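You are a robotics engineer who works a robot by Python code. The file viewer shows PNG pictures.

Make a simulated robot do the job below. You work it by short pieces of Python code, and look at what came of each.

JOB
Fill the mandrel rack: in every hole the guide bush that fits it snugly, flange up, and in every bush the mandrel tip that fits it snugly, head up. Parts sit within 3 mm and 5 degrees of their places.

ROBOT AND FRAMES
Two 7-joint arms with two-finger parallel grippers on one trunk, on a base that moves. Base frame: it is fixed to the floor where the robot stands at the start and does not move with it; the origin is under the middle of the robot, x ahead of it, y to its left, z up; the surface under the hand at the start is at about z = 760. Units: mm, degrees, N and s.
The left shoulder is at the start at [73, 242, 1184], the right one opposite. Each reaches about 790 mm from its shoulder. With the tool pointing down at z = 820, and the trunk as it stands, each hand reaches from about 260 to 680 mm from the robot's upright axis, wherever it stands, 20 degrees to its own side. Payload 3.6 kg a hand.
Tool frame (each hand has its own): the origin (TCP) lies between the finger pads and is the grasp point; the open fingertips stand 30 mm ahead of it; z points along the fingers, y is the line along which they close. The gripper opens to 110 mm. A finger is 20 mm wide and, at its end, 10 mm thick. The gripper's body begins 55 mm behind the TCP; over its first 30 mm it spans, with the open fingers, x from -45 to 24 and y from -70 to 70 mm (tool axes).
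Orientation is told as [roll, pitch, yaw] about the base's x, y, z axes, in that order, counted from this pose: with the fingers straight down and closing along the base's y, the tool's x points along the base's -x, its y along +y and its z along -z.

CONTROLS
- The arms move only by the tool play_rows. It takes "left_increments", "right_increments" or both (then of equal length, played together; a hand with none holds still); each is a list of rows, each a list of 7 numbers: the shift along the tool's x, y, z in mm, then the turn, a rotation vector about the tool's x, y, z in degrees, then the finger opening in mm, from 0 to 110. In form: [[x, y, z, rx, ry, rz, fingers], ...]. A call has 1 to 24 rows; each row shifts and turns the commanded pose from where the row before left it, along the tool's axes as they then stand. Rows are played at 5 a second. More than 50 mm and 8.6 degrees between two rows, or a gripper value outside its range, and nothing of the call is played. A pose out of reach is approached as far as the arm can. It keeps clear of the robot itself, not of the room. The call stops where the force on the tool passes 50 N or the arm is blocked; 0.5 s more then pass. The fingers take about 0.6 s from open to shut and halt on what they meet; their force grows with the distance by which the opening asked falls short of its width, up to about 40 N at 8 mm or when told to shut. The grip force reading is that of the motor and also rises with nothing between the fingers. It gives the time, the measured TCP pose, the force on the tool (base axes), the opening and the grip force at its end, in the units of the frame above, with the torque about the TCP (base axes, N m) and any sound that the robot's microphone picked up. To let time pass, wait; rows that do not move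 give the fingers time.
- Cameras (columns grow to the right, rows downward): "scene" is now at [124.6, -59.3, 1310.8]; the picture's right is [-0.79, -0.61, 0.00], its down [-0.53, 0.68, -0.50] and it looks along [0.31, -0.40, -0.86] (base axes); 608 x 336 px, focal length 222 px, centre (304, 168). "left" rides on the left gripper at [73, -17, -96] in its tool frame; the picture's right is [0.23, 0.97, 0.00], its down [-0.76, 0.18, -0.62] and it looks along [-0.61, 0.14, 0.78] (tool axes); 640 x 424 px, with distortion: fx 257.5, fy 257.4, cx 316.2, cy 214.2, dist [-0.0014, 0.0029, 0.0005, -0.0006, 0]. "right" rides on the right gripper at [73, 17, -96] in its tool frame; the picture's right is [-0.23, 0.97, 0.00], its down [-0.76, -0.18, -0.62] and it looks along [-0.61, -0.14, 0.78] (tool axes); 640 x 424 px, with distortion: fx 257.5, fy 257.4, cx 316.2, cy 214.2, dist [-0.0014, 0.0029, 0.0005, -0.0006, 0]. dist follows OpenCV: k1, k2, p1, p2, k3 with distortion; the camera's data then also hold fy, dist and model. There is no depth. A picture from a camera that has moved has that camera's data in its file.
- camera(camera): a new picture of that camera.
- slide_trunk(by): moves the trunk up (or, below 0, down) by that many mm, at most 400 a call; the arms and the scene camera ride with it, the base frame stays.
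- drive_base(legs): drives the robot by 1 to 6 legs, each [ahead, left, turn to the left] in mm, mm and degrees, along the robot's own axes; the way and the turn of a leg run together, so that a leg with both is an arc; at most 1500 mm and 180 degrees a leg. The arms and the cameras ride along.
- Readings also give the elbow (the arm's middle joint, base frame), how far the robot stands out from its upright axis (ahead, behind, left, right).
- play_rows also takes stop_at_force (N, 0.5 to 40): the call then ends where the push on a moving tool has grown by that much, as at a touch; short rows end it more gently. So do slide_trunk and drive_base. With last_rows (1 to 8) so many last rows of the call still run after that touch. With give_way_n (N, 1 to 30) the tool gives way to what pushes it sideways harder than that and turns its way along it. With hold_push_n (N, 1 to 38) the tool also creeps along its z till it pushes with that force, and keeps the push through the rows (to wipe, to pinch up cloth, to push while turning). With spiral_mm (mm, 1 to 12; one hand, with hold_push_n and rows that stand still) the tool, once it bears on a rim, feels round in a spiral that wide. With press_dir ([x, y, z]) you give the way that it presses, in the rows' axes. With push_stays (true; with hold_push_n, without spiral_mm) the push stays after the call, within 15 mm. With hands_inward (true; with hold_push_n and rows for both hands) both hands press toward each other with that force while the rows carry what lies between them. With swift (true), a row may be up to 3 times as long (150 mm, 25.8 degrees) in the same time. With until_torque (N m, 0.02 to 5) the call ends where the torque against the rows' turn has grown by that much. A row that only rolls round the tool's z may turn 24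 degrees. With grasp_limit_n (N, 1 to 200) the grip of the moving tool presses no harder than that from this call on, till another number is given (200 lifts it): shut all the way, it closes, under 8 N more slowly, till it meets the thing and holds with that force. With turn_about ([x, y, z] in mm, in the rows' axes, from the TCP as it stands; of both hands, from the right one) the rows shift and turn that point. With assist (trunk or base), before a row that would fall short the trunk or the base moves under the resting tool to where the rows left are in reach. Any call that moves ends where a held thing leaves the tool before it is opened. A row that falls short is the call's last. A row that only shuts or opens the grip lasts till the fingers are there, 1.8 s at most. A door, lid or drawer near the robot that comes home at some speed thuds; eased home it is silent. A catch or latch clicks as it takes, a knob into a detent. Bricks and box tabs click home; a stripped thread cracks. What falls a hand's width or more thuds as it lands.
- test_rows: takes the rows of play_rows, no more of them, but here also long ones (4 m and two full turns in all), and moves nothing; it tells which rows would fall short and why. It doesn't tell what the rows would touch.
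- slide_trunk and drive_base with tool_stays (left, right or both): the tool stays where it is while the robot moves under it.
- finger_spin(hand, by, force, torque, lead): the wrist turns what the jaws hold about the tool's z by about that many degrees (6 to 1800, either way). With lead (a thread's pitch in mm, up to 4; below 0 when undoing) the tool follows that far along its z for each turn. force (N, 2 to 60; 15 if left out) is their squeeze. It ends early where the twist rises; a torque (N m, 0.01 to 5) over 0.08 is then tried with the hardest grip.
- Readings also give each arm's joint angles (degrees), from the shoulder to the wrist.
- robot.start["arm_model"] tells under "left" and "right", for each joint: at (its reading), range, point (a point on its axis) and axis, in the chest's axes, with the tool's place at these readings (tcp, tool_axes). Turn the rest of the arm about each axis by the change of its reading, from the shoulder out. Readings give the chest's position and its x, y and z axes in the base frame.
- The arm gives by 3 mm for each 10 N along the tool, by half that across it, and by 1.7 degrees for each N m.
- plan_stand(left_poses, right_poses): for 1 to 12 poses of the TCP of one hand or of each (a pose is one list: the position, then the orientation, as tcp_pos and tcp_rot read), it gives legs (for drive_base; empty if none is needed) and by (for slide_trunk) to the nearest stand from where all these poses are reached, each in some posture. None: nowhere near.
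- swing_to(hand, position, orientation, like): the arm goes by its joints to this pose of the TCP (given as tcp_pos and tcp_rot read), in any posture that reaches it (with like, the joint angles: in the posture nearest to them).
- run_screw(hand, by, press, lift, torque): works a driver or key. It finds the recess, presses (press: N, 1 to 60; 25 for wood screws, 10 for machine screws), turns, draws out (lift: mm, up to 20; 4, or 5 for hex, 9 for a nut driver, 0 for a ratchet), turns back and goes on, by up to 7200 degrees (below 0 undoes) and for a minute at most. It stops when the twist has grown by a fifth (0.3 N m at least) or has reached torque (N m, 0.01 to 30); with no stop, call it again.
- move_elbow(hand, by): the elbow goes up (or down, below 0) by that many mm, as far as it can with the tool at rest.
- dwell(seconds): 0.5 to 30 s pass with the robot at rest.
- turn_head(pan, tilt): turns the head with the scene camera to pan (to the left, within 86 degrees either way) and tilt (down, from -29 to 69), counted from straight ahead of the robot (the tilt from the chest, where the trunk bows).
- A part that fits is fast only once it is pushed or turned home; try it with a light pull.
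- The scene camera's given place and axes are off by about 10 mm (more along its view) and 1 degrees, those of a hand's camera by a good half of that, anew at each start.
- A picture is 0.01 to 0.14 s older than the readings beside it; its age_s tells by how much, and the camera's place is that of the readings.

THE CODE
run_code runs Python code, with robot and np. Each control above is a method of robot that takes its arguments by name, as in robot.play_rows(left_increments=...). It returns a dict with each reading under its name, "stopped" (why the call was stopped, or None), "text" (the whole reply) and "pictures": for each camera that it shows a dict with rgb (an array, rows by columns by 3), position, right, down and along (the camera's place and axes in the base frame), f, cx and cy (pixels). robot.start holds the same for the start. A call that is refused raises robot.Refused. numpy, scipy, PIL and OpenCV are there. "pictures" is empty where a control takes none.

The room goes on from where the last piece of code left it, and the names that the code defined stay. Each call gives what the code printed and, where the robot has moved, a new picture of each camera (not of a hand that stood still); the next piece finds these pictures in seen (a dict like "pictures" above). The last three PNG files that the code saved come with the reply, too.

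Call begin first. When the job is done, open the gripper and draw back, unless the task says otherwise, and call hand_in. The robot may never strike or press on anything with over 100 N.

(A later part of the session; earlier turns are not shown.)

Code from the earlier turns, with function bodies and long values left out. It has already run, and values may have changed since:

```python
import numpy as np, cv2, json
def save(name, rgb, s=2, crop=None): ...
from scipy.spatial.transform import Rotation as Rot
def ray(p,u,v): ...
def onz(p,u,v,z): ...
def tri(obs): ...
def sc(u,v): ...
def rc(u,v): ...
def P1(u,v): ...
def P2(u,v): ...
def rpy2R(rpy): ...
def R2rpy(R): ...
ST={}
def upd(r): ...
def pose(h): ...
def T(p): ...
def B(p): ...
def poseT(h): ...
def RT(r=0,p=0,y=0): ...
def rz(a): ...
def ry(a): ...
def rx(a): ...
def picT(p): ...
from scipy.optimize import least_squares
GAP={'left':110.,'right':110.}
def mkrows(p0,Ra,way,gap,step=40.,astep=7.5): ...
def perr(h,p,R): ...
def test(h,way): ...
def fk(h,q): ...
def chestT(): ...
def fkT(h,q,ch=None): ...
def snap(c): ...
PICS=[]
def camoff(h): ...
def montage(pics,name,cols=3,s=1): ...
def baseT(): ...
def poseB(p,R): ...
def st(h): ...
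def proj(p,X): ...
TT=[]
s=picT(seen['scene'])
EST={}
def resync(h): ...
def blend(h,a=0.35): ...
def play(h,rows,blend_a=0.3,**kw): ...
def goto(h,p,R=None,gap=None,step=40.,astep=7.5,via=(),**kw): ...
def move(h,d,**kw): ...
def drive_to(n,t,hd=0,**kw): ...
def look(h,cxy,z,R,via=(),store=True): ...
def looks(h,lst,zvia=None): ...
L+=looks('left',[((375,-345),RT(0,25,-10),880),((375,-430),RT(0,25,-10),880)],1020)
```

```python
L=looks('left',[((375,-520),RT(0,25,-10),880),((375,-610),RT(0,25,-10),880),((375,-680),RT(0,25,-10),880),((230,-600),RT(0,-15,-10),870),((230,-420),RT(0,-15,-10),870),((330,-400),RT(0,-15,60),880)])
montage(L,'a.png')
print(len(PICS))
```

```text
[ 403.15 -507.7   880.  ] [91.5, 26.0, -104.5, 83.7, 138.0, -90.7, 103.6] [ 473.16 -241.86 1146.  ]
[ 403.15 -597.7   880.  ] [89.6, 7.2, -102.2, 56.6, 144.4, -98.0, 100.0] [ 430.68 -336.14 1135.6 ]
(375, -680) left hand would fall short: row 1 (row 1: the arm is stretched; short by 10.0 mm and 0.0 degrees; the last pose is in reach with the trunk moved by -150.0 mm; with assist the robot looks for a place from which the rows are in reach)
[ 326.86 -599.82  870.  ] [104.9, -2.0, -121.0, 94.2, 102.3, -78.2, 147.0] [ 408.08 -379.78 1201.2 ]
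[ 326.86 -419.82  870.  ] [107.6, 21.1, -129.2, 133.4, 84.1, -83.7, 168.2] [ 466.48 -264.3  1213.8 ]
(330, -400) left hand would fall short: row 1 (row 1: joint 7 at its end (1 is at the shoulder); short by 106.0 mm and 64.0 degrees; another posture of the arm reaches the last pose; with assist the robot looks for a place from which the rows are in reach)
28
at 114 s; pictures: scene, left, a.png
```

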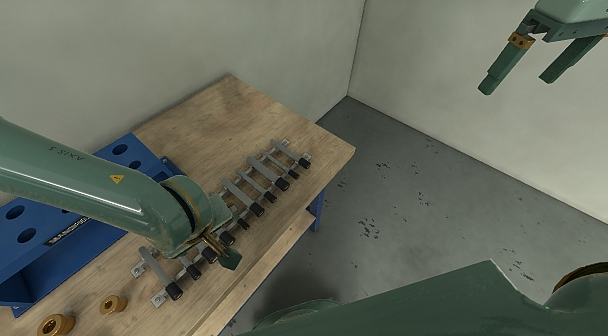

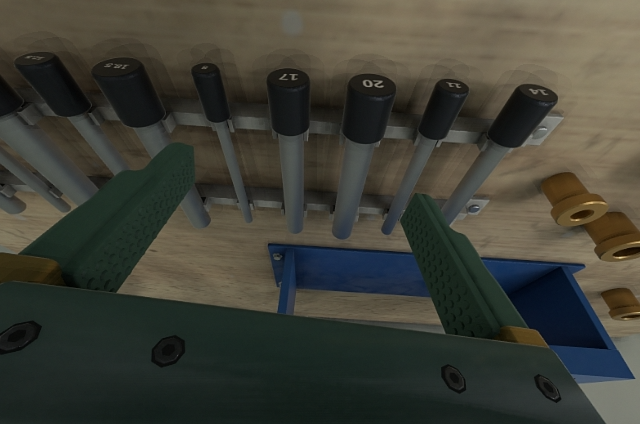

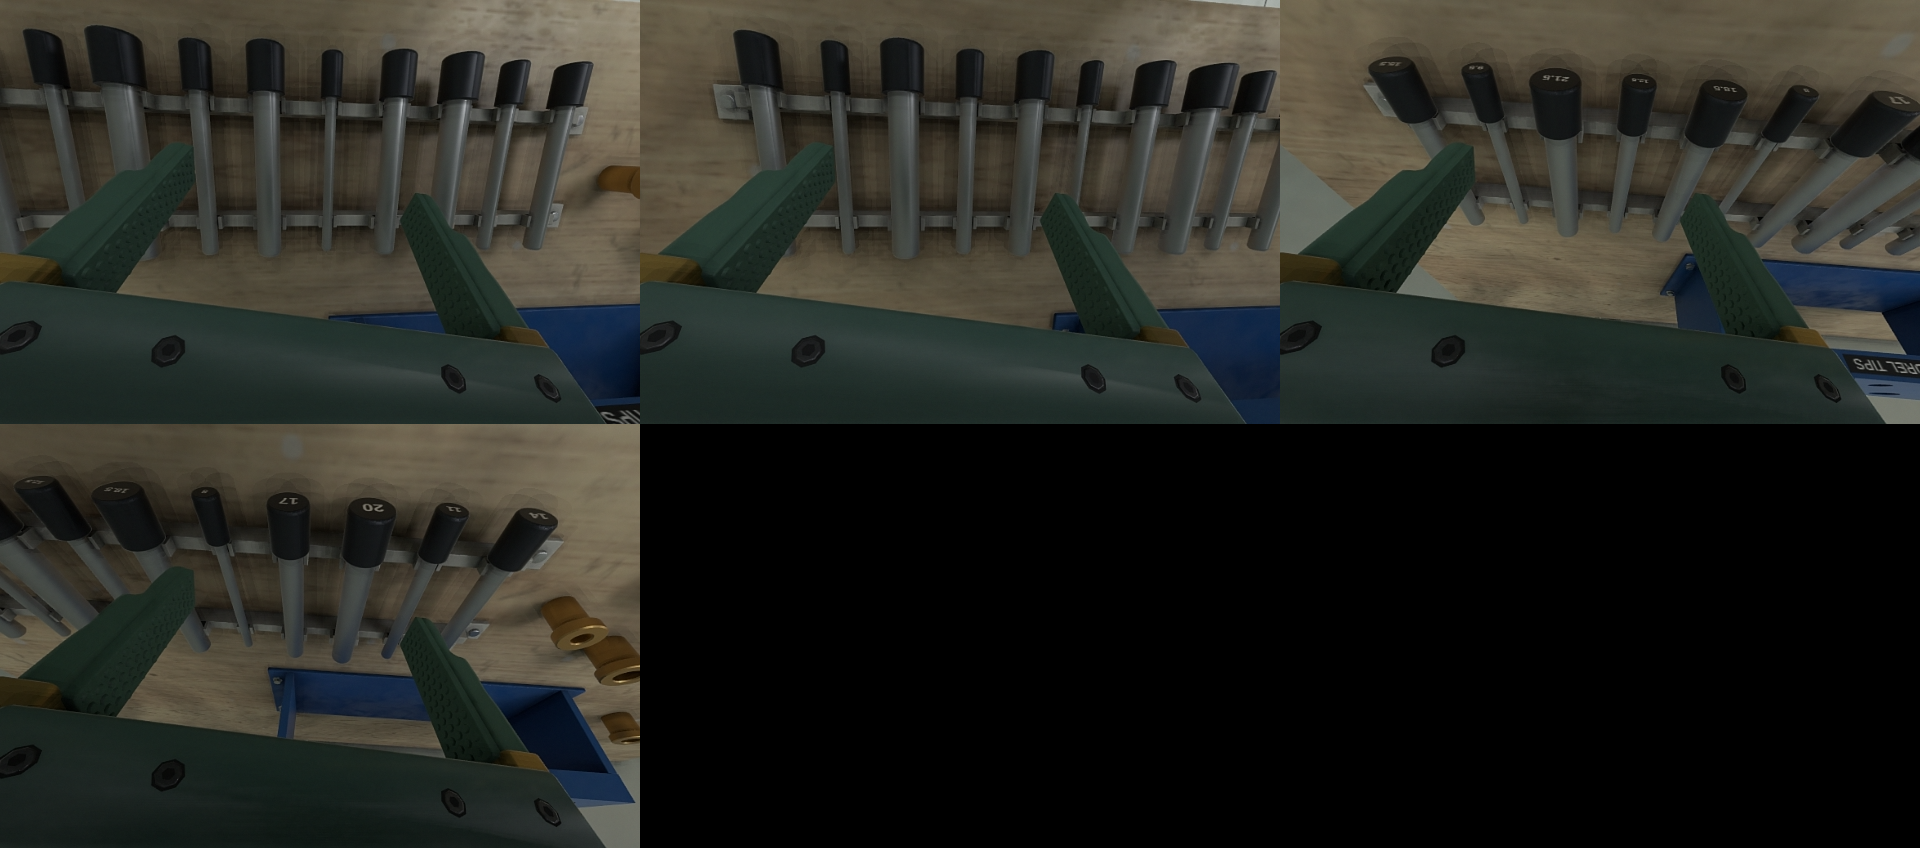

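```python
import pickle
pickle.dump(PICS,open('pics.pkl','wb'))
bo={'b7':[(0,398,158),(1,327,161),(2,279,276),(3,430,174),(4,353,277)],
    'b6':[(0,305,69),(1,212,61),(3,298,162),(4,312,161),(6,518,89)],
    'b8':[(2,317,147),(4,453,190),(5,546,195),(11,577,68)],
    'b4':[(5,264,165),(10,394,77),(8,514,55),(9,545,103)],
    'b5':[(6,301,175),(10,278,214),(9,507,253)],
    'b3':[(6,147,89),(8,314,157),(7,280,277),(10,165,84)],
    'b2':[(5,82,121),(7,290,154),(9,391,104)],
    'b1':[(8,185,40),(9,284,172),(22,467,178),(23,569,182)],
    'b9':[(13,308,131),(15,355,125),(16,465,163)],
    'b10':[(13,229,221),(14,271,125),(15,239,175)]}
BX={}
for k,o in bo.items():
    X,e=tri([(PICS[i],u,v) for i,u,v in o]); BX[k]=X; print(k,X,np.array(e))
ho={'F1':[(16,311,134),(17,382,75),(18,483,63),(19,606,117)],
    'F2':[(16,215,139),(17,290,107),(18,386,96),(19,523,122)],
    'F3':[(16,115,146),(17,200,138),(18,295,128),(19,437,127),(20,404,109)],
    'F4':[(18,209,158),(19,348,132),(20,314,67),(21,336,106)],
    'F5':[(17,23,200),(19,255,137),(21,258,159)],
    'K1':[(16,316,225),(17,402,170),(18,487,160),(19,581,203)],
    'K2':[(16,231,231),(17,321,197),(18,404,186),(19,506,209)],
    'K3':[(17,240,225),(18,324,212),(20,361,197),(21,464,139)],
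    'K4':[(18,247,237),(19,349,221),(20,279,167),(21,379,185)],
    'K5':[(18,173,260),(19,266,227),(21,309,222)]}
HX={}
for k,o in ho.items():
    X,e=tri([(PICS[i],u,v) for i,u,v in o]); HX[k]=X; print(k,X,np.array(e))
```

```text
b7 [429.71 197.04 810.25] [1.7  1.12 1.2  4.55 4.85]
b6 [384.75 113.02 809.13] [1.7  1.46 5.02 4.97 1.38]
b8 [331.23 207.05 809.51] [1.13 3.4  1.6  2.63]
b4 [352.16 -16.48 810.79] [0.91 0.68 0.76 1.09]
b5 [473.06 -18.83 808.23] [0.75 0.61 1.35]
b3 [ 438.68 -120.82  811.44] [0.54 1.09 1.94 0.97]
b2 [ 348.65 -131.57  810.97] [0.25 1.03 1.16]
b1 [ 390.78 -208.64  807.37] [1.83 0.94 1.62 1.05]
b9 [609.57  59.49 802.76] [1.85 1.   1.2 ]
b10 [685.35  13.22 812.64] [1.37 1.03 2.2 ]
F1 [ 564.71 -130.7   902.51] [0.42 0.87 1.86 2.17]
F2 [ 565.21 -200.83  902.98] [0.25 0.76 1.91 2.43]
F3 [ 566.34 -270.23  903.99] [0.47 1.42 1.92 2.39 1.42]
F4 [ 566.52 -338.96  896.81] [2.17 2.8  0.67 3.73]
F5 [ 566.67 -409.4   903.67] [1.66 3.04 3.81]
K1 [ 636.8  -130.22  903.15] [1.08 0.93 2.2  1.84]
K2 [ 637.32 -199.74  903.12] [1.   0.97 2.41 2.42]
K3 [ 636.17 -268.23  904.97] [1.66 0.39 2.52 3.44]
K4 [ 640.43 -338.67  898.92] [2.15 2.31 1.11 3.11]
K5 [ 639.66 -409.68  900.58] [1.74 2.79 3.06]
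at 114 s; pictures: none, as the robot has not moved
```

```python
from scipy.ndimage import map_coordinates, gaussian_filter
def rect(p,X,half=30,res=0.25,e1=(0,-1,0),e2=(-1,0,0)):
    n=int(2*half/res); a=(np.arange(n)+0.5)*res-half
    U,V=np.meshgrid(a,a)
    P=np.array(X)+U[...,None]*np.array(e1,float)+V[...,None]*np.array(e2,float)
    uv=proj(p,P.reshape(-1,3)).reshape(n,n,2).astype(np.float32)
    return cv2.remap(p['rgb'],uv[...,0],uv[...,1],cv2.INTER_CUBIC)
def gam(im,g=0.6): return (255*(im/255.)**g).astype(np.uint8)
best={'b1':9,'b2':7,'b3':8,'b4':5,'b5':6,'b6':4,'b7':1,'b8':2,'b9':13,'b10':14}
montage([gam(rect(PICS[i],BX[k],28,0.16)) for k,i in best.items()],'a.png',5)
montage([gam(rect(PICS[i],HX[k],28,0.16)) for k,i in zip(HX,[16,18,19,19,19,16,17,20,20,19])],'b.png',5)
save('c.png',gam(PICS[27]['rgb']),6,(500,130,640,340))
```

```text
at 114 s; pictures: a.png, b.png, c.png
```

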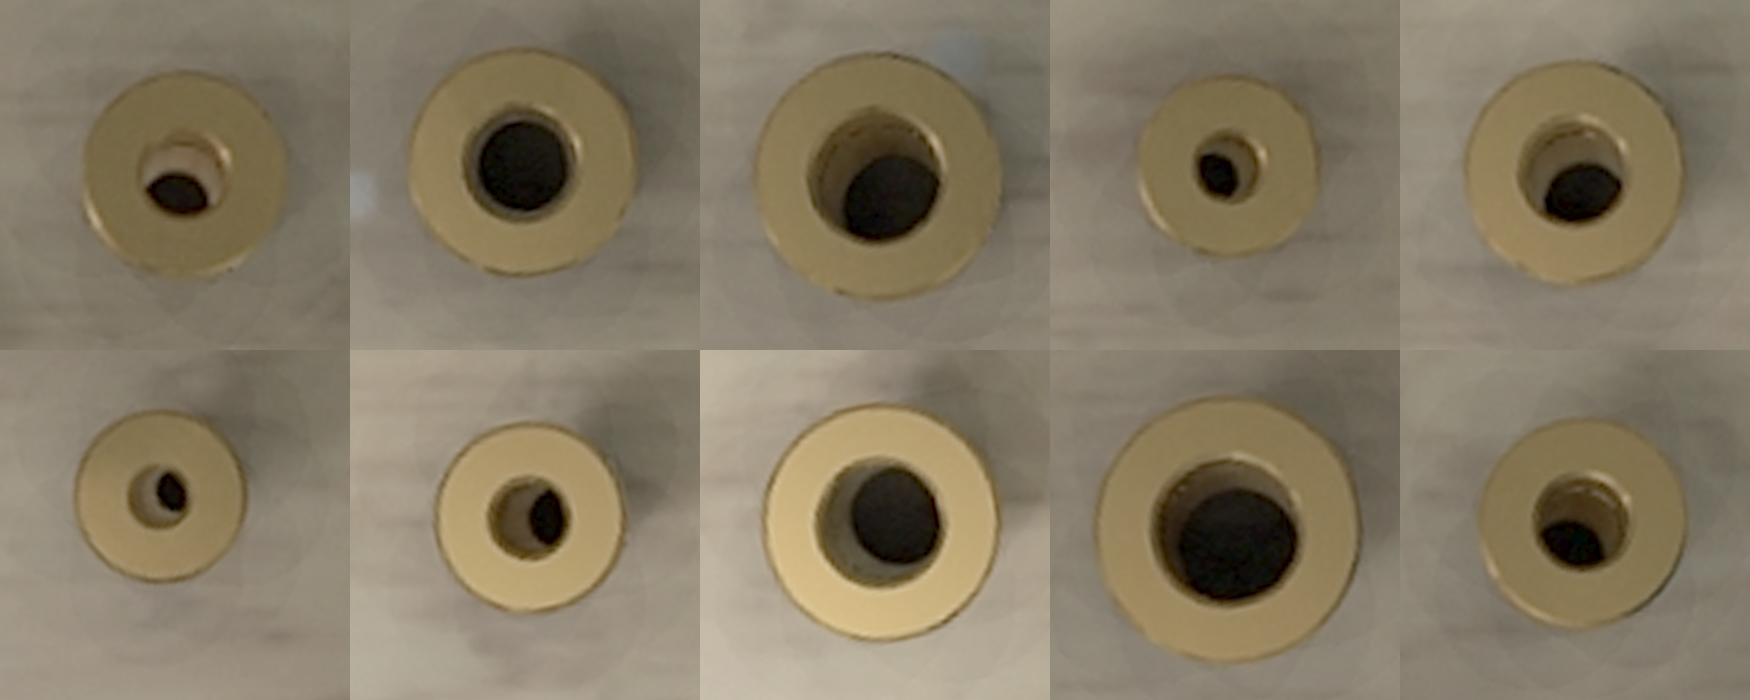

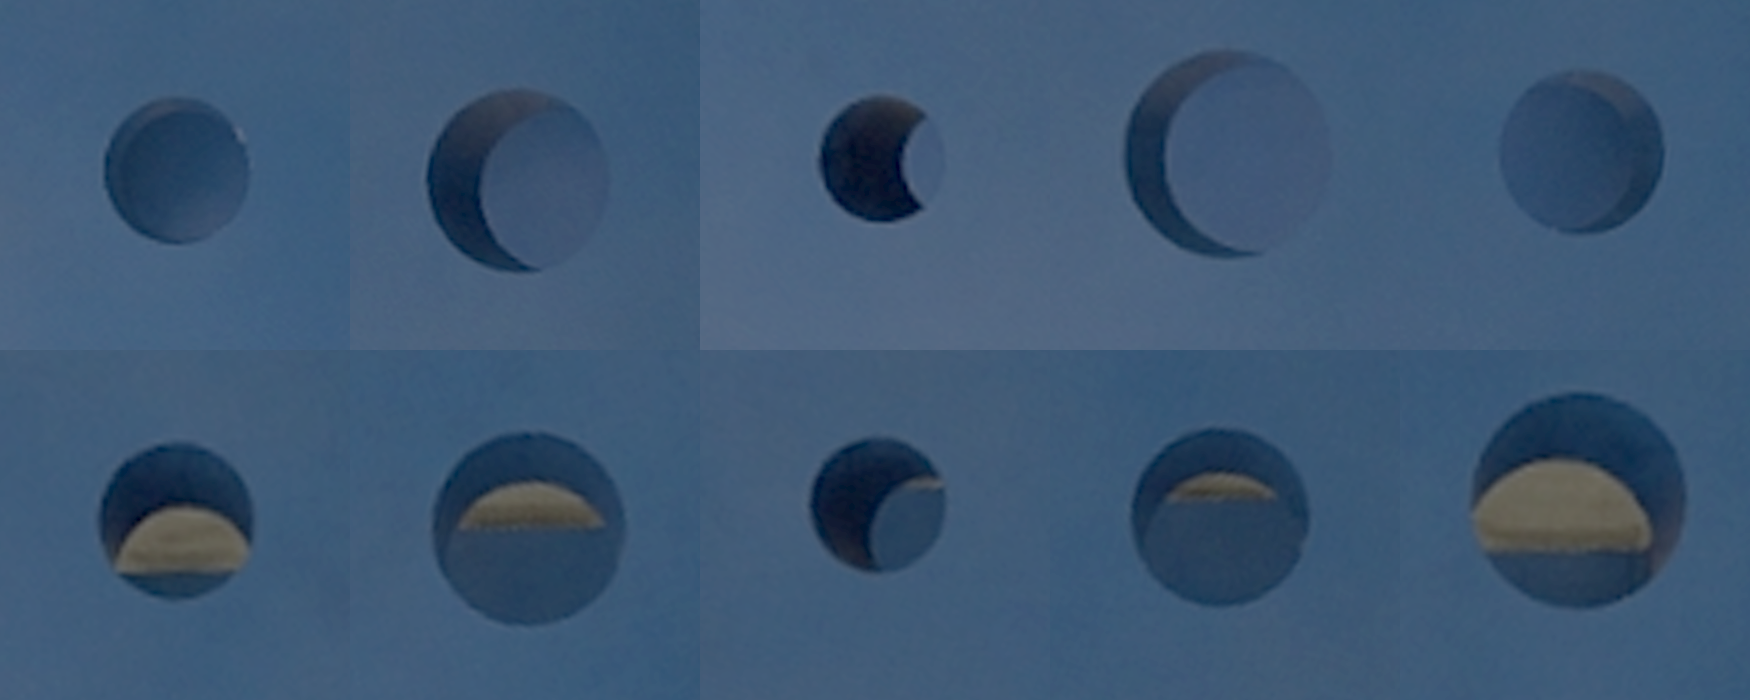

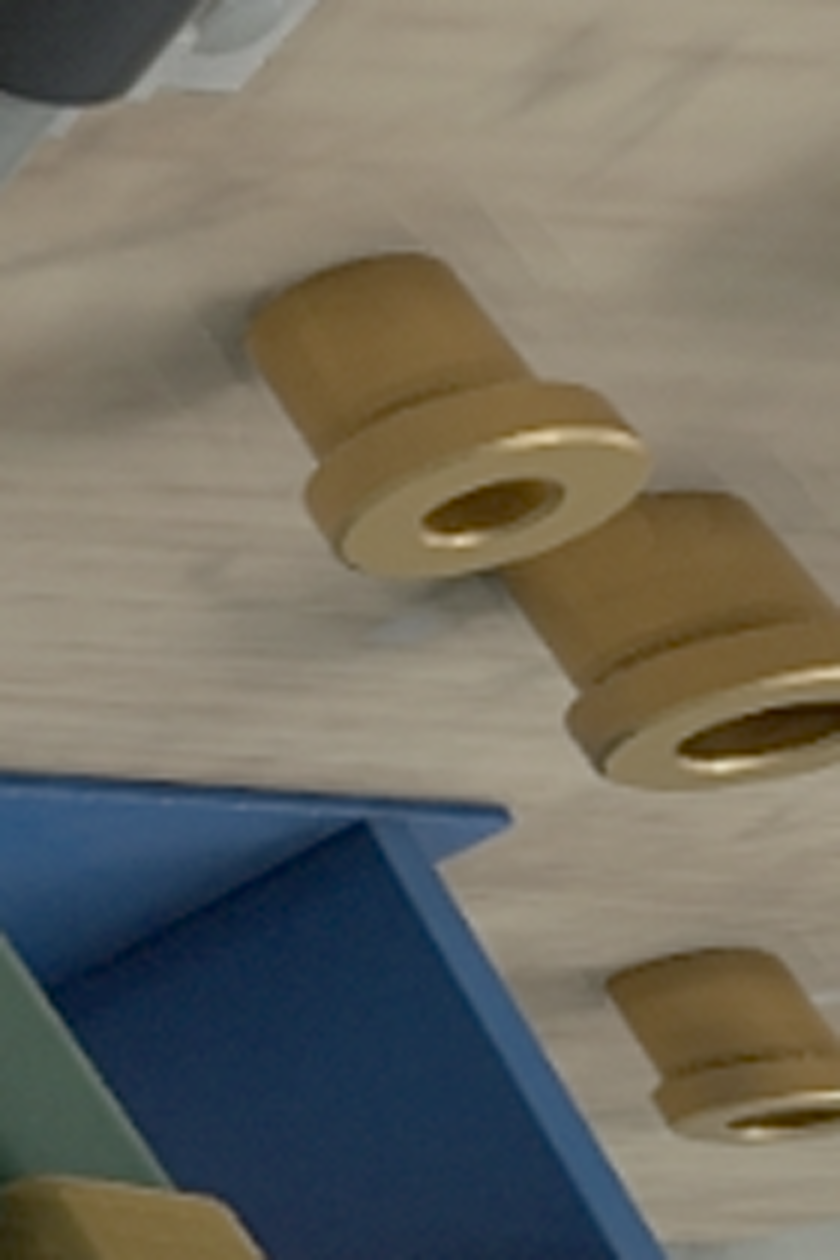

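```python
MASK={}
m=np.ones((424,640),np.uint8)
cv2.fillPoly(m,[np.array([(0,255),(20,250),(118,166),(148,162),(168,139),(199,141),(200,184),(122,288),(412,322),(438,322),(396,220),(412,189),(432,190),(455,222),(468,229),(522,320),(546,324),(556,346),(615,424),(0,424)],np.int32)],0)
MASK['left']=m
m=np.ones((424,640),np.uint8)
cv2.fillPoly(m,[np.array([(0,424),(10,392),(86,292),(104,287),(158,216),(172,210),(193,177),(212,178),(227,206),(191,286),(456,243),(410,170),(410,133),(436,129),(457,152),(474,153),(548,222),(560,222),(592,252),(588,280),(628,322),(640,340),(640,424)],np.int32)],0)
MASK['right']=m
def onzv(p,uv,z):
    K=np.array([[p['f'],0,p['cx']],[0,p['fy'],p['cy']],[0,0,1]])
    xy=cv2.undistortPoints(np.asarray(uv,float).reshape(-1,1,2),K,np.array(p['dist']))[:,0]
    d=xy[:,:1]*p['right']+xy[:,1:]*p['down']+p['along']
    return p['position']+d*((z-p['position'][2])/d[:,2])[:,None]
def samp(p,P,img=None,mask=None):
    sh=P.shape[:-1]
    uv=proj(p,P.reshape(-1,3))
    if img is None: img=np.sqrt(p['rgb'].astype(np.float32))
    u=uv[:,0].astype(np.float32).reshape(sh[0],-1);v=uv[:,1].astype(np.float32).reshape(sh[0],-1)
    val=cv2.remap(img,u,v,cv2.INTER_CUBIC).reshape(*sh,-1)
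    if mask is None: mask=MASK[p['cam']]
    ok=cv2.remap(mask,u,v,cv2.INTER_NEAREST,borderValue=0).reshape(sh)>0
    ok&=((uv[:,0]>2)&(uv[:,0]<637)&(uv[:,1]>2)&(uv[:,1]<421)).reshape(sh)
    return val,ok
def find_center(p,X,radii,search=7,mask=None):
    res=0.4; half=max(radii)+search+3; n=int(2*half/res)|1; a=(np.arange(n)-n//2)*res
    U,V=np.meshgrid(a,a,indexing='ij')
    val,ok=samp(p,np.array(X)+np.stack([U,V,0*U],-1),mask=mask)
    val=cv2.GaussianBlur(val,(0,0),1.0)
    gx=np.gradient(val,axis=0);gy=np.gradient(val,axis=1)
    ok=cv2.erode(ok.astype(np.uint8),np.ones((5,5)))>0
    gx[~ok]=0;gy[~ok]=0
    k=int(search/res); c=n//2; S=np.zeros((2*k+1,2*k+1))
    for r in radii:
        for t in np.linspace(0,2*np.pi,72,endpoint=False):
            i=c+int(round(r*np.cos(t)/res));j=c+int(round(r*np.sin(t)/res))
            g=gx[i-k:i+k+1,j-k:j+k+1]*np.cos(t)+gy[i-k:i+k+1,j-k:j+k+1]*np.sin(t)
            S+=np.sqrt(np.minimum(np.linalg.norm(g,axis=-1),0.8))
    i,j=np.unravel_index(np.argmax(gaussian_filter(S,1)),S.shape)
    return np.array(X)+np.array([(i-k)*res,(j-k)*res,0])
def edge_pts(p,C,r,w=1.5,N=90,mask=None,thr=0.12):
    t=np.linspace(0,2*np.pi,N,endpoint=False); dr=np.arange(-w-0.8,w+0.81,0.1)
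    D=np.stack([np.cos(t),np.sin(t),0*t],-1)
    P=C+D[:,None,:]*(r+dr)[None,:,None]
    val,ok=samp(p,P,mask=mask)
    g=np.linalg.norm(gaussian_filter(val,(0.6,3,0),order=(0,1,0),mode=('wrap','nearest','nearest')),axis=-1)*10
    g[:,:8]=0;g[:,-8:]=0
    j=np.argmax(g,1); good=ok.all(1)&(j>8)&(j<len(dr)-9)&(g.max(1)>thr)
    return (C+D*(r+dr[j])[:,None])[good], g.max(1)[good]
def fit_circle(P,C,r,fixr=False):
    f=lambda x: np.linalg.norm(P[:,:2]-x[:2],axis=1)-(r if fixr else x[2])
    s=least_squares(f,[C[0],C[1],r],loss='cauchy',f_scale=0.2)
    return np.array([s.x[0],s.x[1],C[2]]),(r if fixr else s.x[2]),f(s.x)
def circ(p,C,r,mask=None,ws=(1.5,0.9),fixr=False,minn=30):
    for w in ws:
        P,g=edge_pts(p,C,r,w,mask=mask)
        if len(P)<minn: return None
        C,r,e=fit_circle(P,C,r,fixr)
    inl=np.abs(e)<0.4
    return dict(C=C,r=r,uv=proj(p,P[inl]),n=int(inl.sum()),rms=float(np.sqrt(np.mean(e[inl]**2))))
BD=dict(b1=(32.5,14.3),b2=(36.5,18.5),b3=(39.5,21.3),b4=(29,11.5),b5=(35,16.8),b6=(27.5,9.9),b7=(30.4,12.8),b8=(38,20),b9=(41,23),b10=(33.5,15.4))
HDi=dict(F1=23.4,F2=29.3,F3=20.2,F4=32.5,F5=26.4,K1=25,K2=30.9,K3=21.6,K4=28,K5=34)
OBS=[]
for i,p in enumerate(PICS):
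    out=[]
    for k,X in list(BX.items())+list(HX.items()):
        X=X.copy(); X[2]=809.5 if k[0]=='b' else 903
        d=X-p['position']; 
        if d@p['along']<50 or np.linalg.norm(d)>330 or -d[2]/np.linalg.norm(d)<0.62: continue
        uv=proj(p,X)[0]
        if not(5<uv[0]<635 and 5<uv[1]<419) or MASK['left'][int(uv[1]),int(uv[0])]==0: continue
        if k[0]=='b' and i>=16 and i<=21 and k=='b10' and i in(16,18,19,20,21): continue
        rad=[x/2 for x in BD[k]] if k[0]=='b' else [HDi[k]/2]
        C=find_center(p,X,rad,9)
        c=circ(p,C,rad[-1])
        if c and c['n']>=50:
            OBS.append((i,k,c)); out.append('%s %.1f(%d)'%(k,2*c['r'],c['n']))
    print(i,' '.join(out))
```

```text
0 b7 13.2(79) b6 9.7(72) b8 20.7(60) b5 16.3(81)
1 b7 13.0(73) b6 10.6(74) b8 20.9(52)
2 b7 11.9(67) b8 20.2(67)
3 b7 11.8(67) b6 10.6(64) b8 20.8(58)
4 b7 13.1(71) b6 9.7(71) b8 20.6(83) b5 16.2(85)
5 b8 20.7(74) b4 10.1(58) b2 17.9(83)
6 b7 13.1(73) b6 10.2(90) b5 16.9(68) b3 20.8(69)
7 b4 11.8(56) b3 21.1(74) b2 18.6(70)
8 b4 11.8(90) b3 20.7(70) b1 15.3(78)
9 b4 11.8(90) b5 15.9(71) b2 19.3(84) b1 13.0(65)
10 b6 10.2(67) b4 11.9(90) b5 16.8(79) b3 20.9(76)
11 b7 13.2(73) b6 10.4(82) b8 20.8(89) b4 12.1(75) b5 16.6(62) b3 21.0(83)
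12 b7 13.1(73) b6 10.3(90) b8 20.8(88) b5 16.7(67) b3 20.8(86)
13 b9 22.0(75) b10 15.1(73)
14 b10 14.7(64)
15 b9 22.9(72) b10 14.9(71)
16 b5 17.5(90) F1 23.4(86) F2 29.4(81) F3 20.4(90) F4 32.6(52) K1 24.9(85) K2 31.1(87)
17 F1 23.2(90) F2 29.4(83) F3 20.5(70) F5 26.6(75) K1 24.7(90) K2 31.0(90) K3 22.0(90) K4 28.3(57)
18 F1 23.2(90) F2 29.3(90) F3 20.5(87) F4 32.6(58) K1 24.7(90) K2 30.9(69) K3 22.1(89) K4 28.1(86) K5 34.2(89)
19 F1 23.0(90) F2 29.0(90) F3 20.2(90) F4 32.4(89) F5 26.5(90) K2 30.7(88) K4 27.9(88) K5 34.1(88)
20 F1 22.9(90) F2 29.1(82) F3 20.3(89) F4 32.4(86) F5 26.4(61) K1 24.5(70) K3 21.8(90) K4 27.9(89) K5 34.0(64)
21 F3 20.4(90) F4 32.6(87) F5 26.6(90) K2 30.9(90) K3 22.0(90) K4 28.1(89) K5 34.2(88)
22 b3 19.9(83) b2 19.0(79) b1 14.5(79)
23 b1 14.6(81)
24 
25 
26 
27
at 114 s; pictures: none, as the robot has not moved
```

```python
CAL={'left':np.zeros(6),'right':np.zeros(6)}
def adj(p,he=None,dp=None,db=None):
    """picture with hand-eye correction he (tool axes: shift, rotvec deg), pose correction dp (table axes, about TCP) and stand correction db"""
    q=dict(p)
    if he is None: he=CAL[p['cam']]
    R=p['R']; M=np.c_[p['right'],p['down'],p['along']]
    pos=p['position']+R@he[:3]; M=Rot.from_rotvec(R@np.radians(he[3:])).as_matrix()@M
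    tcp=p['tcp']
    if dp is not None:
        D=Rot.from_rotvec(np.radians(dp[3:])).as_matrix()
        pos=tcp+D@(pos-tcp)+dp[:3]; M=D@M; R=D@R; tcp=tcp+dp[:3]
    if db is not None:
        D=rz(db[2]); c=np.array([500.,-200,0]); s=np.array([db[0],db[1],0])
        pos=c+D@(pos-c)+s; M=D@M; R=D@R; tcp=c+D@(tcp-c)+s
    q['position']=pos;q['right'],q['down'],q['along']=M.T; q['R']=R;q['tcp']=tcp
    return q
stand=[0]*6+[1]*7+[2]*6+[3]*9
names=list(BX)+list(HX)
ob=[(i,names.index(k),proj(PICS[i],c['C'])[0]) for i,k,c in OBS]
def runBA(ob,PICS,stand,sb=(3,3,0.3)):
    ids=sorted({o[0] for o in ob}); ns=max(stand)+1
    x0=np.r_[np.zeros(6),809.5,903,np.array([(BX|HX)[k][:2] for k in names]).ravel(),np.zeros(3*ns),np.zeros(6*len(ids))]
    def un(x):
        return x[:6],x[6:8],x[8:48].reshape(-1,2),x[48:48+3*ns].reshape(-1,3),x[48+3*ns:].reshape(-1,6)
    byi={i:[o for o in ob if o[0]==i] for i in ids}
    def f(x):
        he,z,XY,db,dp=un(x); X=np.c_[XY,[z[0]]*10+[z[1]]*10]; r=[]
        for a,i in enumerate(ids):
            q=adj(PICS[i],he,dp[a],db[stand[i]])
            r.append(((proj(q,X[[o[1] for o in byi[i]]])-np.array([o[2] for o in byi[i]]))/0.3).ravel())
        r+= [(dp/np.array([1,1,1,.12,.12,.12])).ravel(),(db/np.array(sb)).ravel(),he/np.array([5,5,5,.7,.7,.7])]
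        return np.concatenate(r)
    s=least_squares(f,x0,loss='soft_l1',f_scale=2)
    he,z,XY,db,dp=un(s.x); cov=np.linalg.inv(s.jac.T@s.jac)
    print('he',he,'+-',np.sqrt(np.diag(cov))[:6]);print('z',z,np.sqrt(np.diag(cov))[6:8]);print('db',db)
    print('dp rms',dp.std(0),'px rms',0.3*np.sqrt(np.mean(s.fun[:2*len(ob)]**2)))
    return he,z,XY,db,dict(zip(ids,dp))
he,z,XY,db,DP=runBA(ob,PICS,stand)
for k,xy in zip(names,XY): print(k,xy)
for i,d in DP.items(): print(i,d)
```

```text
he [-2.17  4.52 11.74 -0.05  0.31 -0.37] +- [1.16 0.93 2.67 0.08 0.1  0.16]
z [798.46 891.73] [2.92 3.11]
db [[-0.73 -0.07 -0.14]
 [-0.12 -0.85 -0.09]
 [ 0.3   0.57  0.12]
 [ 0.54  0.34  0.1 ]]
dp rms [0.46 0.47 0.47 0.04 0.03 0.05] px rms 0.11197973505351161
b7 [426.88 202.3 ]
b6 [382.17 117.57]
b8 [327.35 212.17]
b4 [349.36 -11.85]
b5 [469.84 -15.16]
b3 [ 436.73 -116.71]
b2 [ 345.79 -126.2 ]
b1 [ 388.53 -204.  ]
b9 [606.19  64.01]
b10 [684.51  18.58]
F1 [ 563.62 -124.39]
F2 [ 564.87 -194.14]
F3 [ 566.12 -263.88]
F4 [ 567.37 -333.7 ]
F5 [ 568.55 -403.56]
K1 [ 635.38 -123.06]
K2 [ 636.64 -192.85]
K3 [ 637.87 -262.64]
K4 [ 639.15 -332.49]
K5 [ 640.49 -402.35]
0 [ 0.48  0.29 -0.02  0.05  0.03  0.  ]
1 [ 0.17  0.48 -0.41  0.01 -0.   -0.1 ]
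2 [-0.05  0.37  0.11  0.01 -0.01  0.1 ]
3 [-0.12 -0.14  0.51  0.02 -0.06  0.01]
4 [-0.7  -0.88  0.35 -0.01  0.02 -0.05]
5 [ 0.11 -0.18 -0.45 -0.03 -0.01  0.01]
6 [-0.3  -1.19  0.37  0.01  0.04 -0.07]
7 [-0.39  0.07 -1.04 -0.04 -0.01  0.07]
8 [ 0.35  0.02 -0.68 -0.01 -0.03  0.04]
9 [-0.17  0.57 -0.71 -0.02 -0.07  0.07]
10 [ 0.13 -0.08  0.49 -0.07 -0.02 -0.02]
11 [-0.37  0.44 -0.22 -0.06 -0.01 -0.02]
12 [ 0.79 -0.04  0.32 -0.05 -0.02 -0.05]
13 [ 0.53 -0.46  0.17 -0.01 -0.01  0.01]
14 [-0.52  0.71 -0.16  0.01  0.01 -0.01]
15 [-0.   -0.22  0.19 -0.    0.   -0.01]
16 [-0.11  0.27  0.09  0.03  0.02  0.05]
17 [ 0.12  0.21 -0.35  0.06  0.   -0.01]
18 [ 0.03 -0.42 -0.08  0.03  0.03 -0.03]
19 [-1.06  0.73  0.08 -0.01  0.05 -0.02]
20 [ 0.83  0.06  0.51 -0.03  0.01  0.03]
21 [-0.06 -0.62 -0.09 -0.   -0.   -0.01]
22 [-0.43  0.05  1.15  0.12 -0.05  0.04]
23 [ 0.77 -0.16 -0.13 -0.01 -0.01 -0.04]
at 114 s; pictures: none, as the robot has not moved
```

```python
goto('left',[380,-400,1000],RT(0,0,-20))
FP={}
for g in (110,70,30,0):
    play('left',[[0,0,0,0,0,0,g]]); upd(robot.dwell(seconds=0.5)); FP[g]=snap('left'); FP[g]['gap']=ST['left_finger_gap']; print(g,ST['left_finger_gap'])
play('left',[[0,0,0,0,0,0,110]])
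def zoom(rgb,c,half=30,s=8,g=0.6):
    x0,y0=int(c[0])-half,int(c[1])-half
    pad=cv2.copyMakeBorder(rgb,200,200,200,200,cv2.BORDER_CONSTANT)
    im=cv2.resize(gam(pad[y0+200:y0+200+2*half,x0+200:x0+200+2*half],g),None,fx=s,fy=s,interpolation=cv2.INTER_CUBIC)
    for k in range(2*half):
        if (x0+k)%10==0:
            X=int((k+.5)*s);cv2.line(im,(X,0),(X,8),(255,255,0),1);cv2.putText(im,str(x0+k),(X-12,20),0,0.4,(255,255,0),1)
        if (y0+k)%10==0:
            Y=int((k+.5)*s);cv2.line(im,(0,Y),(8,Y),(255,255,0),1);cv2.putText(im,str(y0+k),(10,Y+4),0,0.4,(255,255,0),1)
    return im
ims=[]
for g in (110,70,30):
    p=FP[g]
    for sgn in(-1,1):
        uv=proj(adj(p,he),p['tcp']+p['R']@np.array([0,sgn*p['gap']/2,30]))[0]; print(g,sgn,uv)
        ims.append(zoom(p['rgb'],uv,32,8))
montage(ims[0::2]+ims[1::2],'a.png',3)
montage([FP[30],FP[0]],'b.png',2)
```

```text
110 109.9
70 70.1
30 30.0
0 0.2
110 -1 [196.4  167.63]
110 1 [403.55 209.27]
70 -1 [237.72 175.91]
70 1 [369.5  202.38]
30 -1 [277.42 183.9 ]
30 1 [333.73 195.16]
at 121 s; pictures: scene, left, a.png, b.png
```

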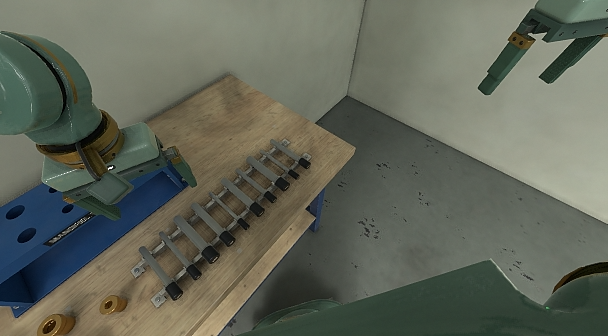

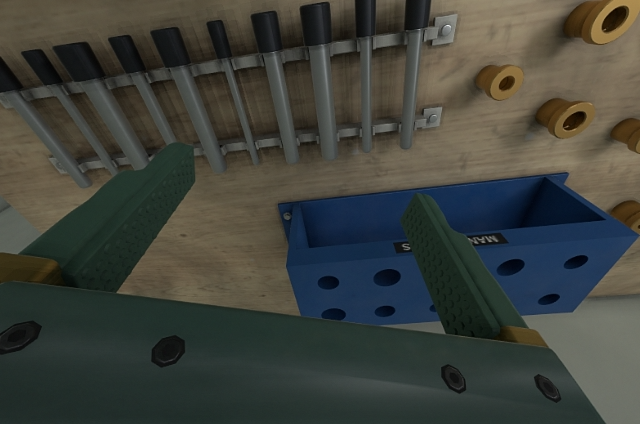

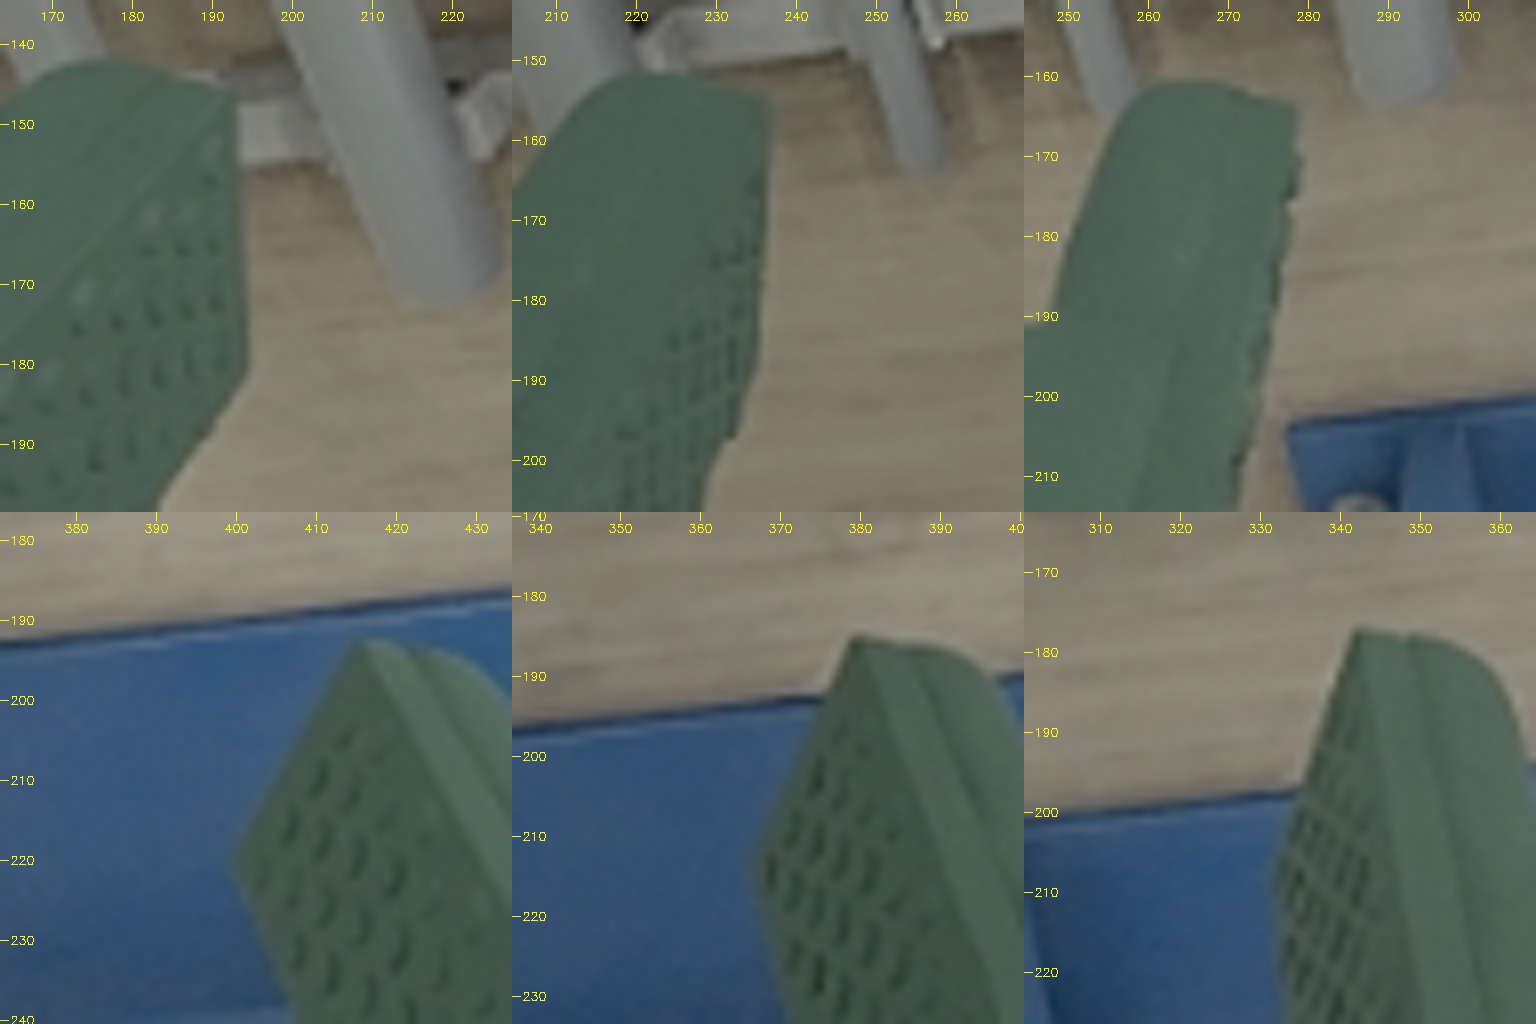

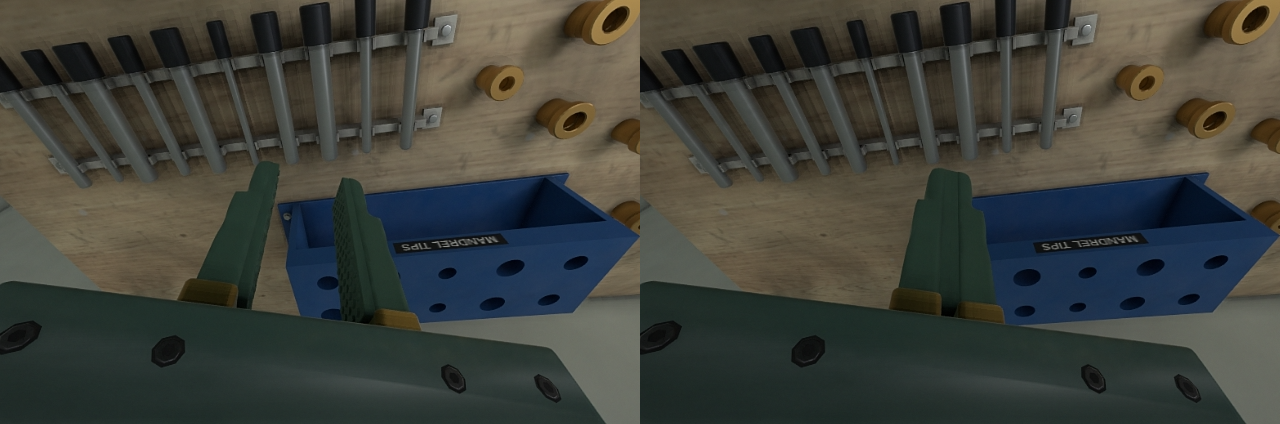

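```python
FO={'left':[(1,-55,193.0,145.7),(-1,-55,194.5,181.5),(1,55,415.0,192.5),(-1,55,399.8,220.0),(1,-35,236.8,155.0),(-1,-35,235.3,188.5),(1,35,379.0,184.8),(-1,35,366.3,214.0),(1,-15,278.8,163.7),(1,15,342.0,177.0),(-1,15,331.7,208.0)]}
def finger_res(h,he,fp,p):
    q=adj(p,he); o=np.array(FO[h])
    P=np.c_[o[:,0]*fp[0],o[:,1]+np.sign(o[:,1])*fp[1],np.full(len(o),fp[2])]
    return (proj(q,p['tcp']+P@p['R'].T)-o[:,2:]).ravel()
s=least_squares(lambda x: np.r_[finger_res('left',x[:6],x[6:],FP[110])/0.4,(x[3:6]-he[3:])/0.1,(x[8]-30)/0.01],np.r_[he,10,0,30]); print(s.x,s.fun*0.4)
def runBA(ob,PICS,stand,sb=(3,3,0.3)):
    ids=sorted({o[0] for o in ob}); ns=max(stand)+1
    x0=np.r_[np.zeros(6),809.5,903,np.array([(BX|HX)[k][:2] for k in names]).ravel(),np.zeros(3*ns),np.zeros(6*len(ids)),10,0,30]
    def un(x):
        return x[:6],x[6:8],x[8:48].reshape(-1,2),x[48:48+3*ns].reshape(-1,3),x[48+3*ns:-3].reshape(-1,6)
    byi={i:[o for o in ob if o[0]==i] for i in ids}
    def f(x):
        he,z,XY,db,dp=un(x); X=np.c_[XY,[z[0]]*10+[z[1]]*10]; r=[]
        for a,i in enumerate(ids):
            q=adj(PICS[i],he,dp[a],db[stand[i]])
            r.append(((proj(q,X[[o[1] for o in byi[i]]])-np.array([o[2] for o in byi[i]]))/0.2).ravel())
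        r+= [(dp/np.array([.7,.7,.7,.07,.07,.07])).ravel(),(db/np.array(sb)).ravel(),he/np.array([7,7,7,.7,.7,.7]),finger_res('left',he,x[-3:],FP[110])/0.4,[(x[-1]-30)/0.5]]
        return np.concatenate(r)
    s=least_squares(f,x0,loss='soft_l1',f_scale=2)
    he,z,XY,db,dp=un(s.x); cov=np.linalg.inv(s.jac.T@s.jac)
    print('he',he,'+-',np.sqrt(np.diag(cov))[:6]);print('z',z,np.sqrt(np.diag(cov))[6:8]);print('db',db,'fing',s.x[-3:])
    print('dp rms',dp.std(0),'px rms',0.2*np.sqrt(np.mean(s.fun[:2*len(ob)]**2)))
    return he,z,XY,db,dict(zip(ids,dp))
he,z,XY,db,DP=runBA(ob,PICS,stand,(1.5,1.5,0.15))
CAL['left']=he.copy()
ZB,ZR=z
PT={k:np.r_[xy,ZB if k[0]=='b' else ZR] for k,xy in zip(names,XY)}
AP=[adj(p,he,DP.get(i),db[stand[i]]) for i,p in enumerate(PICS)]
for k in names:
    rs=[];ro=[]
    for i,kk,c in OBS:
        if kk!=k: continue
        P=onzv(AP[i],c['uv'],PT[k][2]); C,r,e=fit_circle(P,PT[k],c['r']); rs.append(2*r)
        if k[0]=='b':
            c2=circ(AP[i],PT[k],BD[k][0]/2,ws=(1.2,0.8))
            if c2: ro.append(2*c2['r'])
    print(k,PT[k],'d %.2f'%np.median(rs),np.round(rs,1),'flange %.2f'%np.median(ro) if ro else '',np.round(ro,1))
```

```text
[-4.08  4.57 12.   -0.09  0.33 -0.28  9.73  0.94 30.  ] [-0.28 -0.06  0.37 -0.37  0.09  0.05 -0.47  0.38  0.05 -0.07 -0.21  0.33  0.38  0.19 -0.11  0.    0.11  0.09  0.05  0.11 -0.02 -0.63 -0.14  0.06  0.34 -0.  ]
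he [-3.92  4.61 12.1  -0.07  0.33 -0.27] +- [0.32 0.14 0.67 0.05 0.07 0.07]
z [797.39 890.76] [0.83 1.16]
db [[-0.26  0.13 -0.11]
 [-0.07 -1.   -0.06]
 [ 0.18  0.67  0.09]
 [ 0.15  0.16  0.07]] fing [ 9.75  1.02 30.35]
dp rms [0.47 0.61 0.49 0.03 0.02 0.04] px rms 0.11801182311274117
b7 [428.66 202.31 797.39] d 13.17 [13.2 13.2 11.8 11.6 13.2 13.2 13.2 13.2] flange 29.71 [28.9 29.  30.9 29.9 29.9 29.1 29.9 29.6]
b6 [383.84 117.58 797.39] d 10.29 [ 9.6 10.6 10.6  9.6 10.2 10.2 10.3 10.3] flange 26.12 [26.  26.6 28.1 28.  26.1 26.1 26.  26. ]
b8 [329.08 212.3  797.39] d 20.78 [20.8 20.9 20.1 20.9 20.7 20.7 20.8 20.8] flange 36.58 [36.6 36.4 36.5 36.6 36.8 36.7 36.5 36.6]
b4 [350.87 -11.88 797.39] d 11.77 [10.  11.7 11.8 11.8 11.9 12. ] flange 27.58 [28.9 27.5 27.6 27.4 27.6 27.6]
b5 [471.43 -15.36 797.39] d 16.42 [16.1 16.1 16.9 15.7 16.6 16.3 16.6 17.5] flange 35.58 [35.7 35.4 34.5 35.6 35.6 35.8 35.7 33.5]
b3 [ 438.18 -116.95  797.39] d 20.71 [20.7 20.9 20.4 20.8 20.8 20.7 20.1] flange 39.97 [39.3 40.  40.  40.1 40.  39.9 40.1]
b2 [ 347.15 -126.31  797.39] d 18.88 [17.7 18.5 19.3 19.3] flange 35.40 [36.9 35.8 35.  35. ]
b1 [ 389.81 -204.25  797.39] d 14.67 [15.1 12.9 14.7 14.7] flange 31.09 [31.6 32.7 30.5 30.4]
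b9 [607.75  64.41 797.39] d 22.41 [21.9 22.9] flange 39.41 [39.6 39.2]
b10 [686.06  18.74 797.39] d 14.78 [15.  14.5 14.8] flange 33.89 [33.9 34.  33.1]
F1 [ 565.01 -124.85  890.76] d 23.16 [23.4 23.2 23.2 23.1 23. ]  []
F2 [ 566.1  -194.65  890.76] d 29.28 [29.3 29.4 29.3 29.2 29.2]  []
F3 [ 567.19 -264.44  890.76] d 20.34 [20.3 20.3 20.5 20.3 20.3 20.4]  []
F4 [ 568.28 -334.32  890.76] d 32.39 [32.3 32.4 32.4 32.4 32.5]  []
F5 [ 569.31 -404.24  890.76] d 26.41 [26.3 26.4 26.5 26.4]  []
K1 [ 636.81 -123.69  890.76] d 24.68 [24.8 24.7 24.7 24.5]  []
K2 [ 637.93 -193.51  890.76] d 30.83 [30.9 30.8 30.8 30.7 30.9]  []
K3 [ 639.   -263.36  890.76] d 21.87 [21.8 22.  21.8 21.9]  []
K4 [ 640.12 -333.27  890.76] d 27.88 [27.9 27.9 27.9 27.9 27.9]  []
K5 [ 641.31 -403.18  890.76] d 33.87 [33.8 33.9 33.9 33.9]  []
at 121 s; pictures: none, as the robot has not moved
```

```python
SIZE=dict(b6=8,b4=9.5,b7=11,b1=12.5,b10=14,b5=15.5,b2=17,b8=18.5,b3=20,b9=21.5)
HOLE=dict(b6='F3',b4='K3',b7='F1',b1='K1',b10='F5',b5='K4',b2='F2',b8='K2',b3='F4',b9='K5')
HS={HOLE[b]:SIZE[b] for b in SIZE}
HC=np.mean([PT[k] for k in HS],axis=0)
eu=PT['F1']+PT['K1']-PT['F5']-PT['K5'];eu/=np.linalg.norm(eu); ev=np.cross(eu,[0,0,1])
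print(HC,eu,ev)
# rack outline
def line_off(p,A0,d,nrm,L,w=6):
    s=np.arange(-L,L+1,4.); o=np.arange(-w,w+.01,0.1)
    P=A0+s[:,None,None]*d+o[None,:,None]*nrm
    val,ok=samp(p,P); g=np.linalg.norm(gaussian_filter(val,(0,3,0),order=(0,1,0),mode='nearest'),axis=-1)*10
    g[:,:8]=0;g[:,-8:]=0; j=g.argmax(1); good=ok.all(1)&(g.max(1)>0.8)
    if good.sum()<6: return None
    return np.round([np.median(o[j][good]),np.std(o[j][good]),good.sum()],2)
for i in range(16,22):
    print(i,[line_off(AP[i],HC+a*n_,d,n_,L) for a,n_,d,L in [(70,-ev,eu,165),(70,ev,eu,165),(175,eu,ev,60),(175,-eu,ev,60)]])
def draw(p,curves,s=3,crop=None,g=0.6):
    x0,y0,x1,y1=crop or (0,0,p['rgb'].shape[1],p['rgb'].shape[0])
    im=cv2.resize(gam(p['rgb'][y0:y1,x0:x1],g),None,fx=s,fy=s,interpolation=cv2.INTER_CUBIC)
    cols=[(255,0,0),(0,255,0),(255,255,0),(0,255,255),(255,0,255)]
    for k,c in enumerate(curves):
        uv=(proj(p,c)-[x0,y0]+0.5)*s-0.5
        for u in uv:
            if np.all(np.abs(u)<1e4): cv2.circle(im,(int(round(u[0])),int(round(u[1]))),1,cols[k%5],-1)
    return im
def ring(C,r,N=40,e1=(1,0,0),e2=(0,1,0)):
    t=np.linspace(0,2*np.pi,N,endpoint=False)[:,None]; return np.array(C)+r*(np.cos(t)*np.array(e1)+np.sin(t)*np.array(e2))
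def bushrings(k,C=None,H=38,F=8):
    C=PT[k] if C is None else C; s=SIZE[k]; dz=np.array([0,0,1.])
    return [ring(C,(s+18)/2),ring(C-F*dz,(s+20)/2),ring(C-H*dz,(s+12)/2)]
ims=[]
for i,k in [(23,'b1'),(22,'b2'),(6,'b6'),(6,'b7'),(10,'b6'),(5,'b8')]:
    u,v=proj(AP[i],PT[k]-[0,0,15])[0].astype(int); u=min(u,589)
    ims.append(draw(AP[i],bushrings(k),6,(u-50,max(v-40,0),u+50,max(v-40,0)+80)))
montage(ims,'a.png',3)
```

```text
[ 603.11 -263.95  890.76] [-0.02  1.    0.  ] [ 1.    0.02 -0.  ]
16 [array([ 1.7 ,  0.07, 56.  ]), array([ 1.8 ,  0.11, 45.  ]), None, None]
17 [array([ 1.7 ,  0.06, 71.  ]), array([ 1.7 ,  0.12, 51.  ]), None, None]
18 [array([ 1.7 ,  0.06, 73.  ]), array([ 1.9 ,  0.14, 65.  ]), None, None]
19 [array([ 1.8,  0.1, 79. ]), array([ 1.9 ,  0.14, 65.  ]), None, None]
20 [array([ 1.8 ,  0.26, 58.  ]), array([ 1.8 ,  0.09, 46.  ]), None, None]
21 [array([ 3.6,  0.7, 35. ]), array([ 1.8,  0.1, 59. ]), None, None]
at 121 s; pictures: a.png
```

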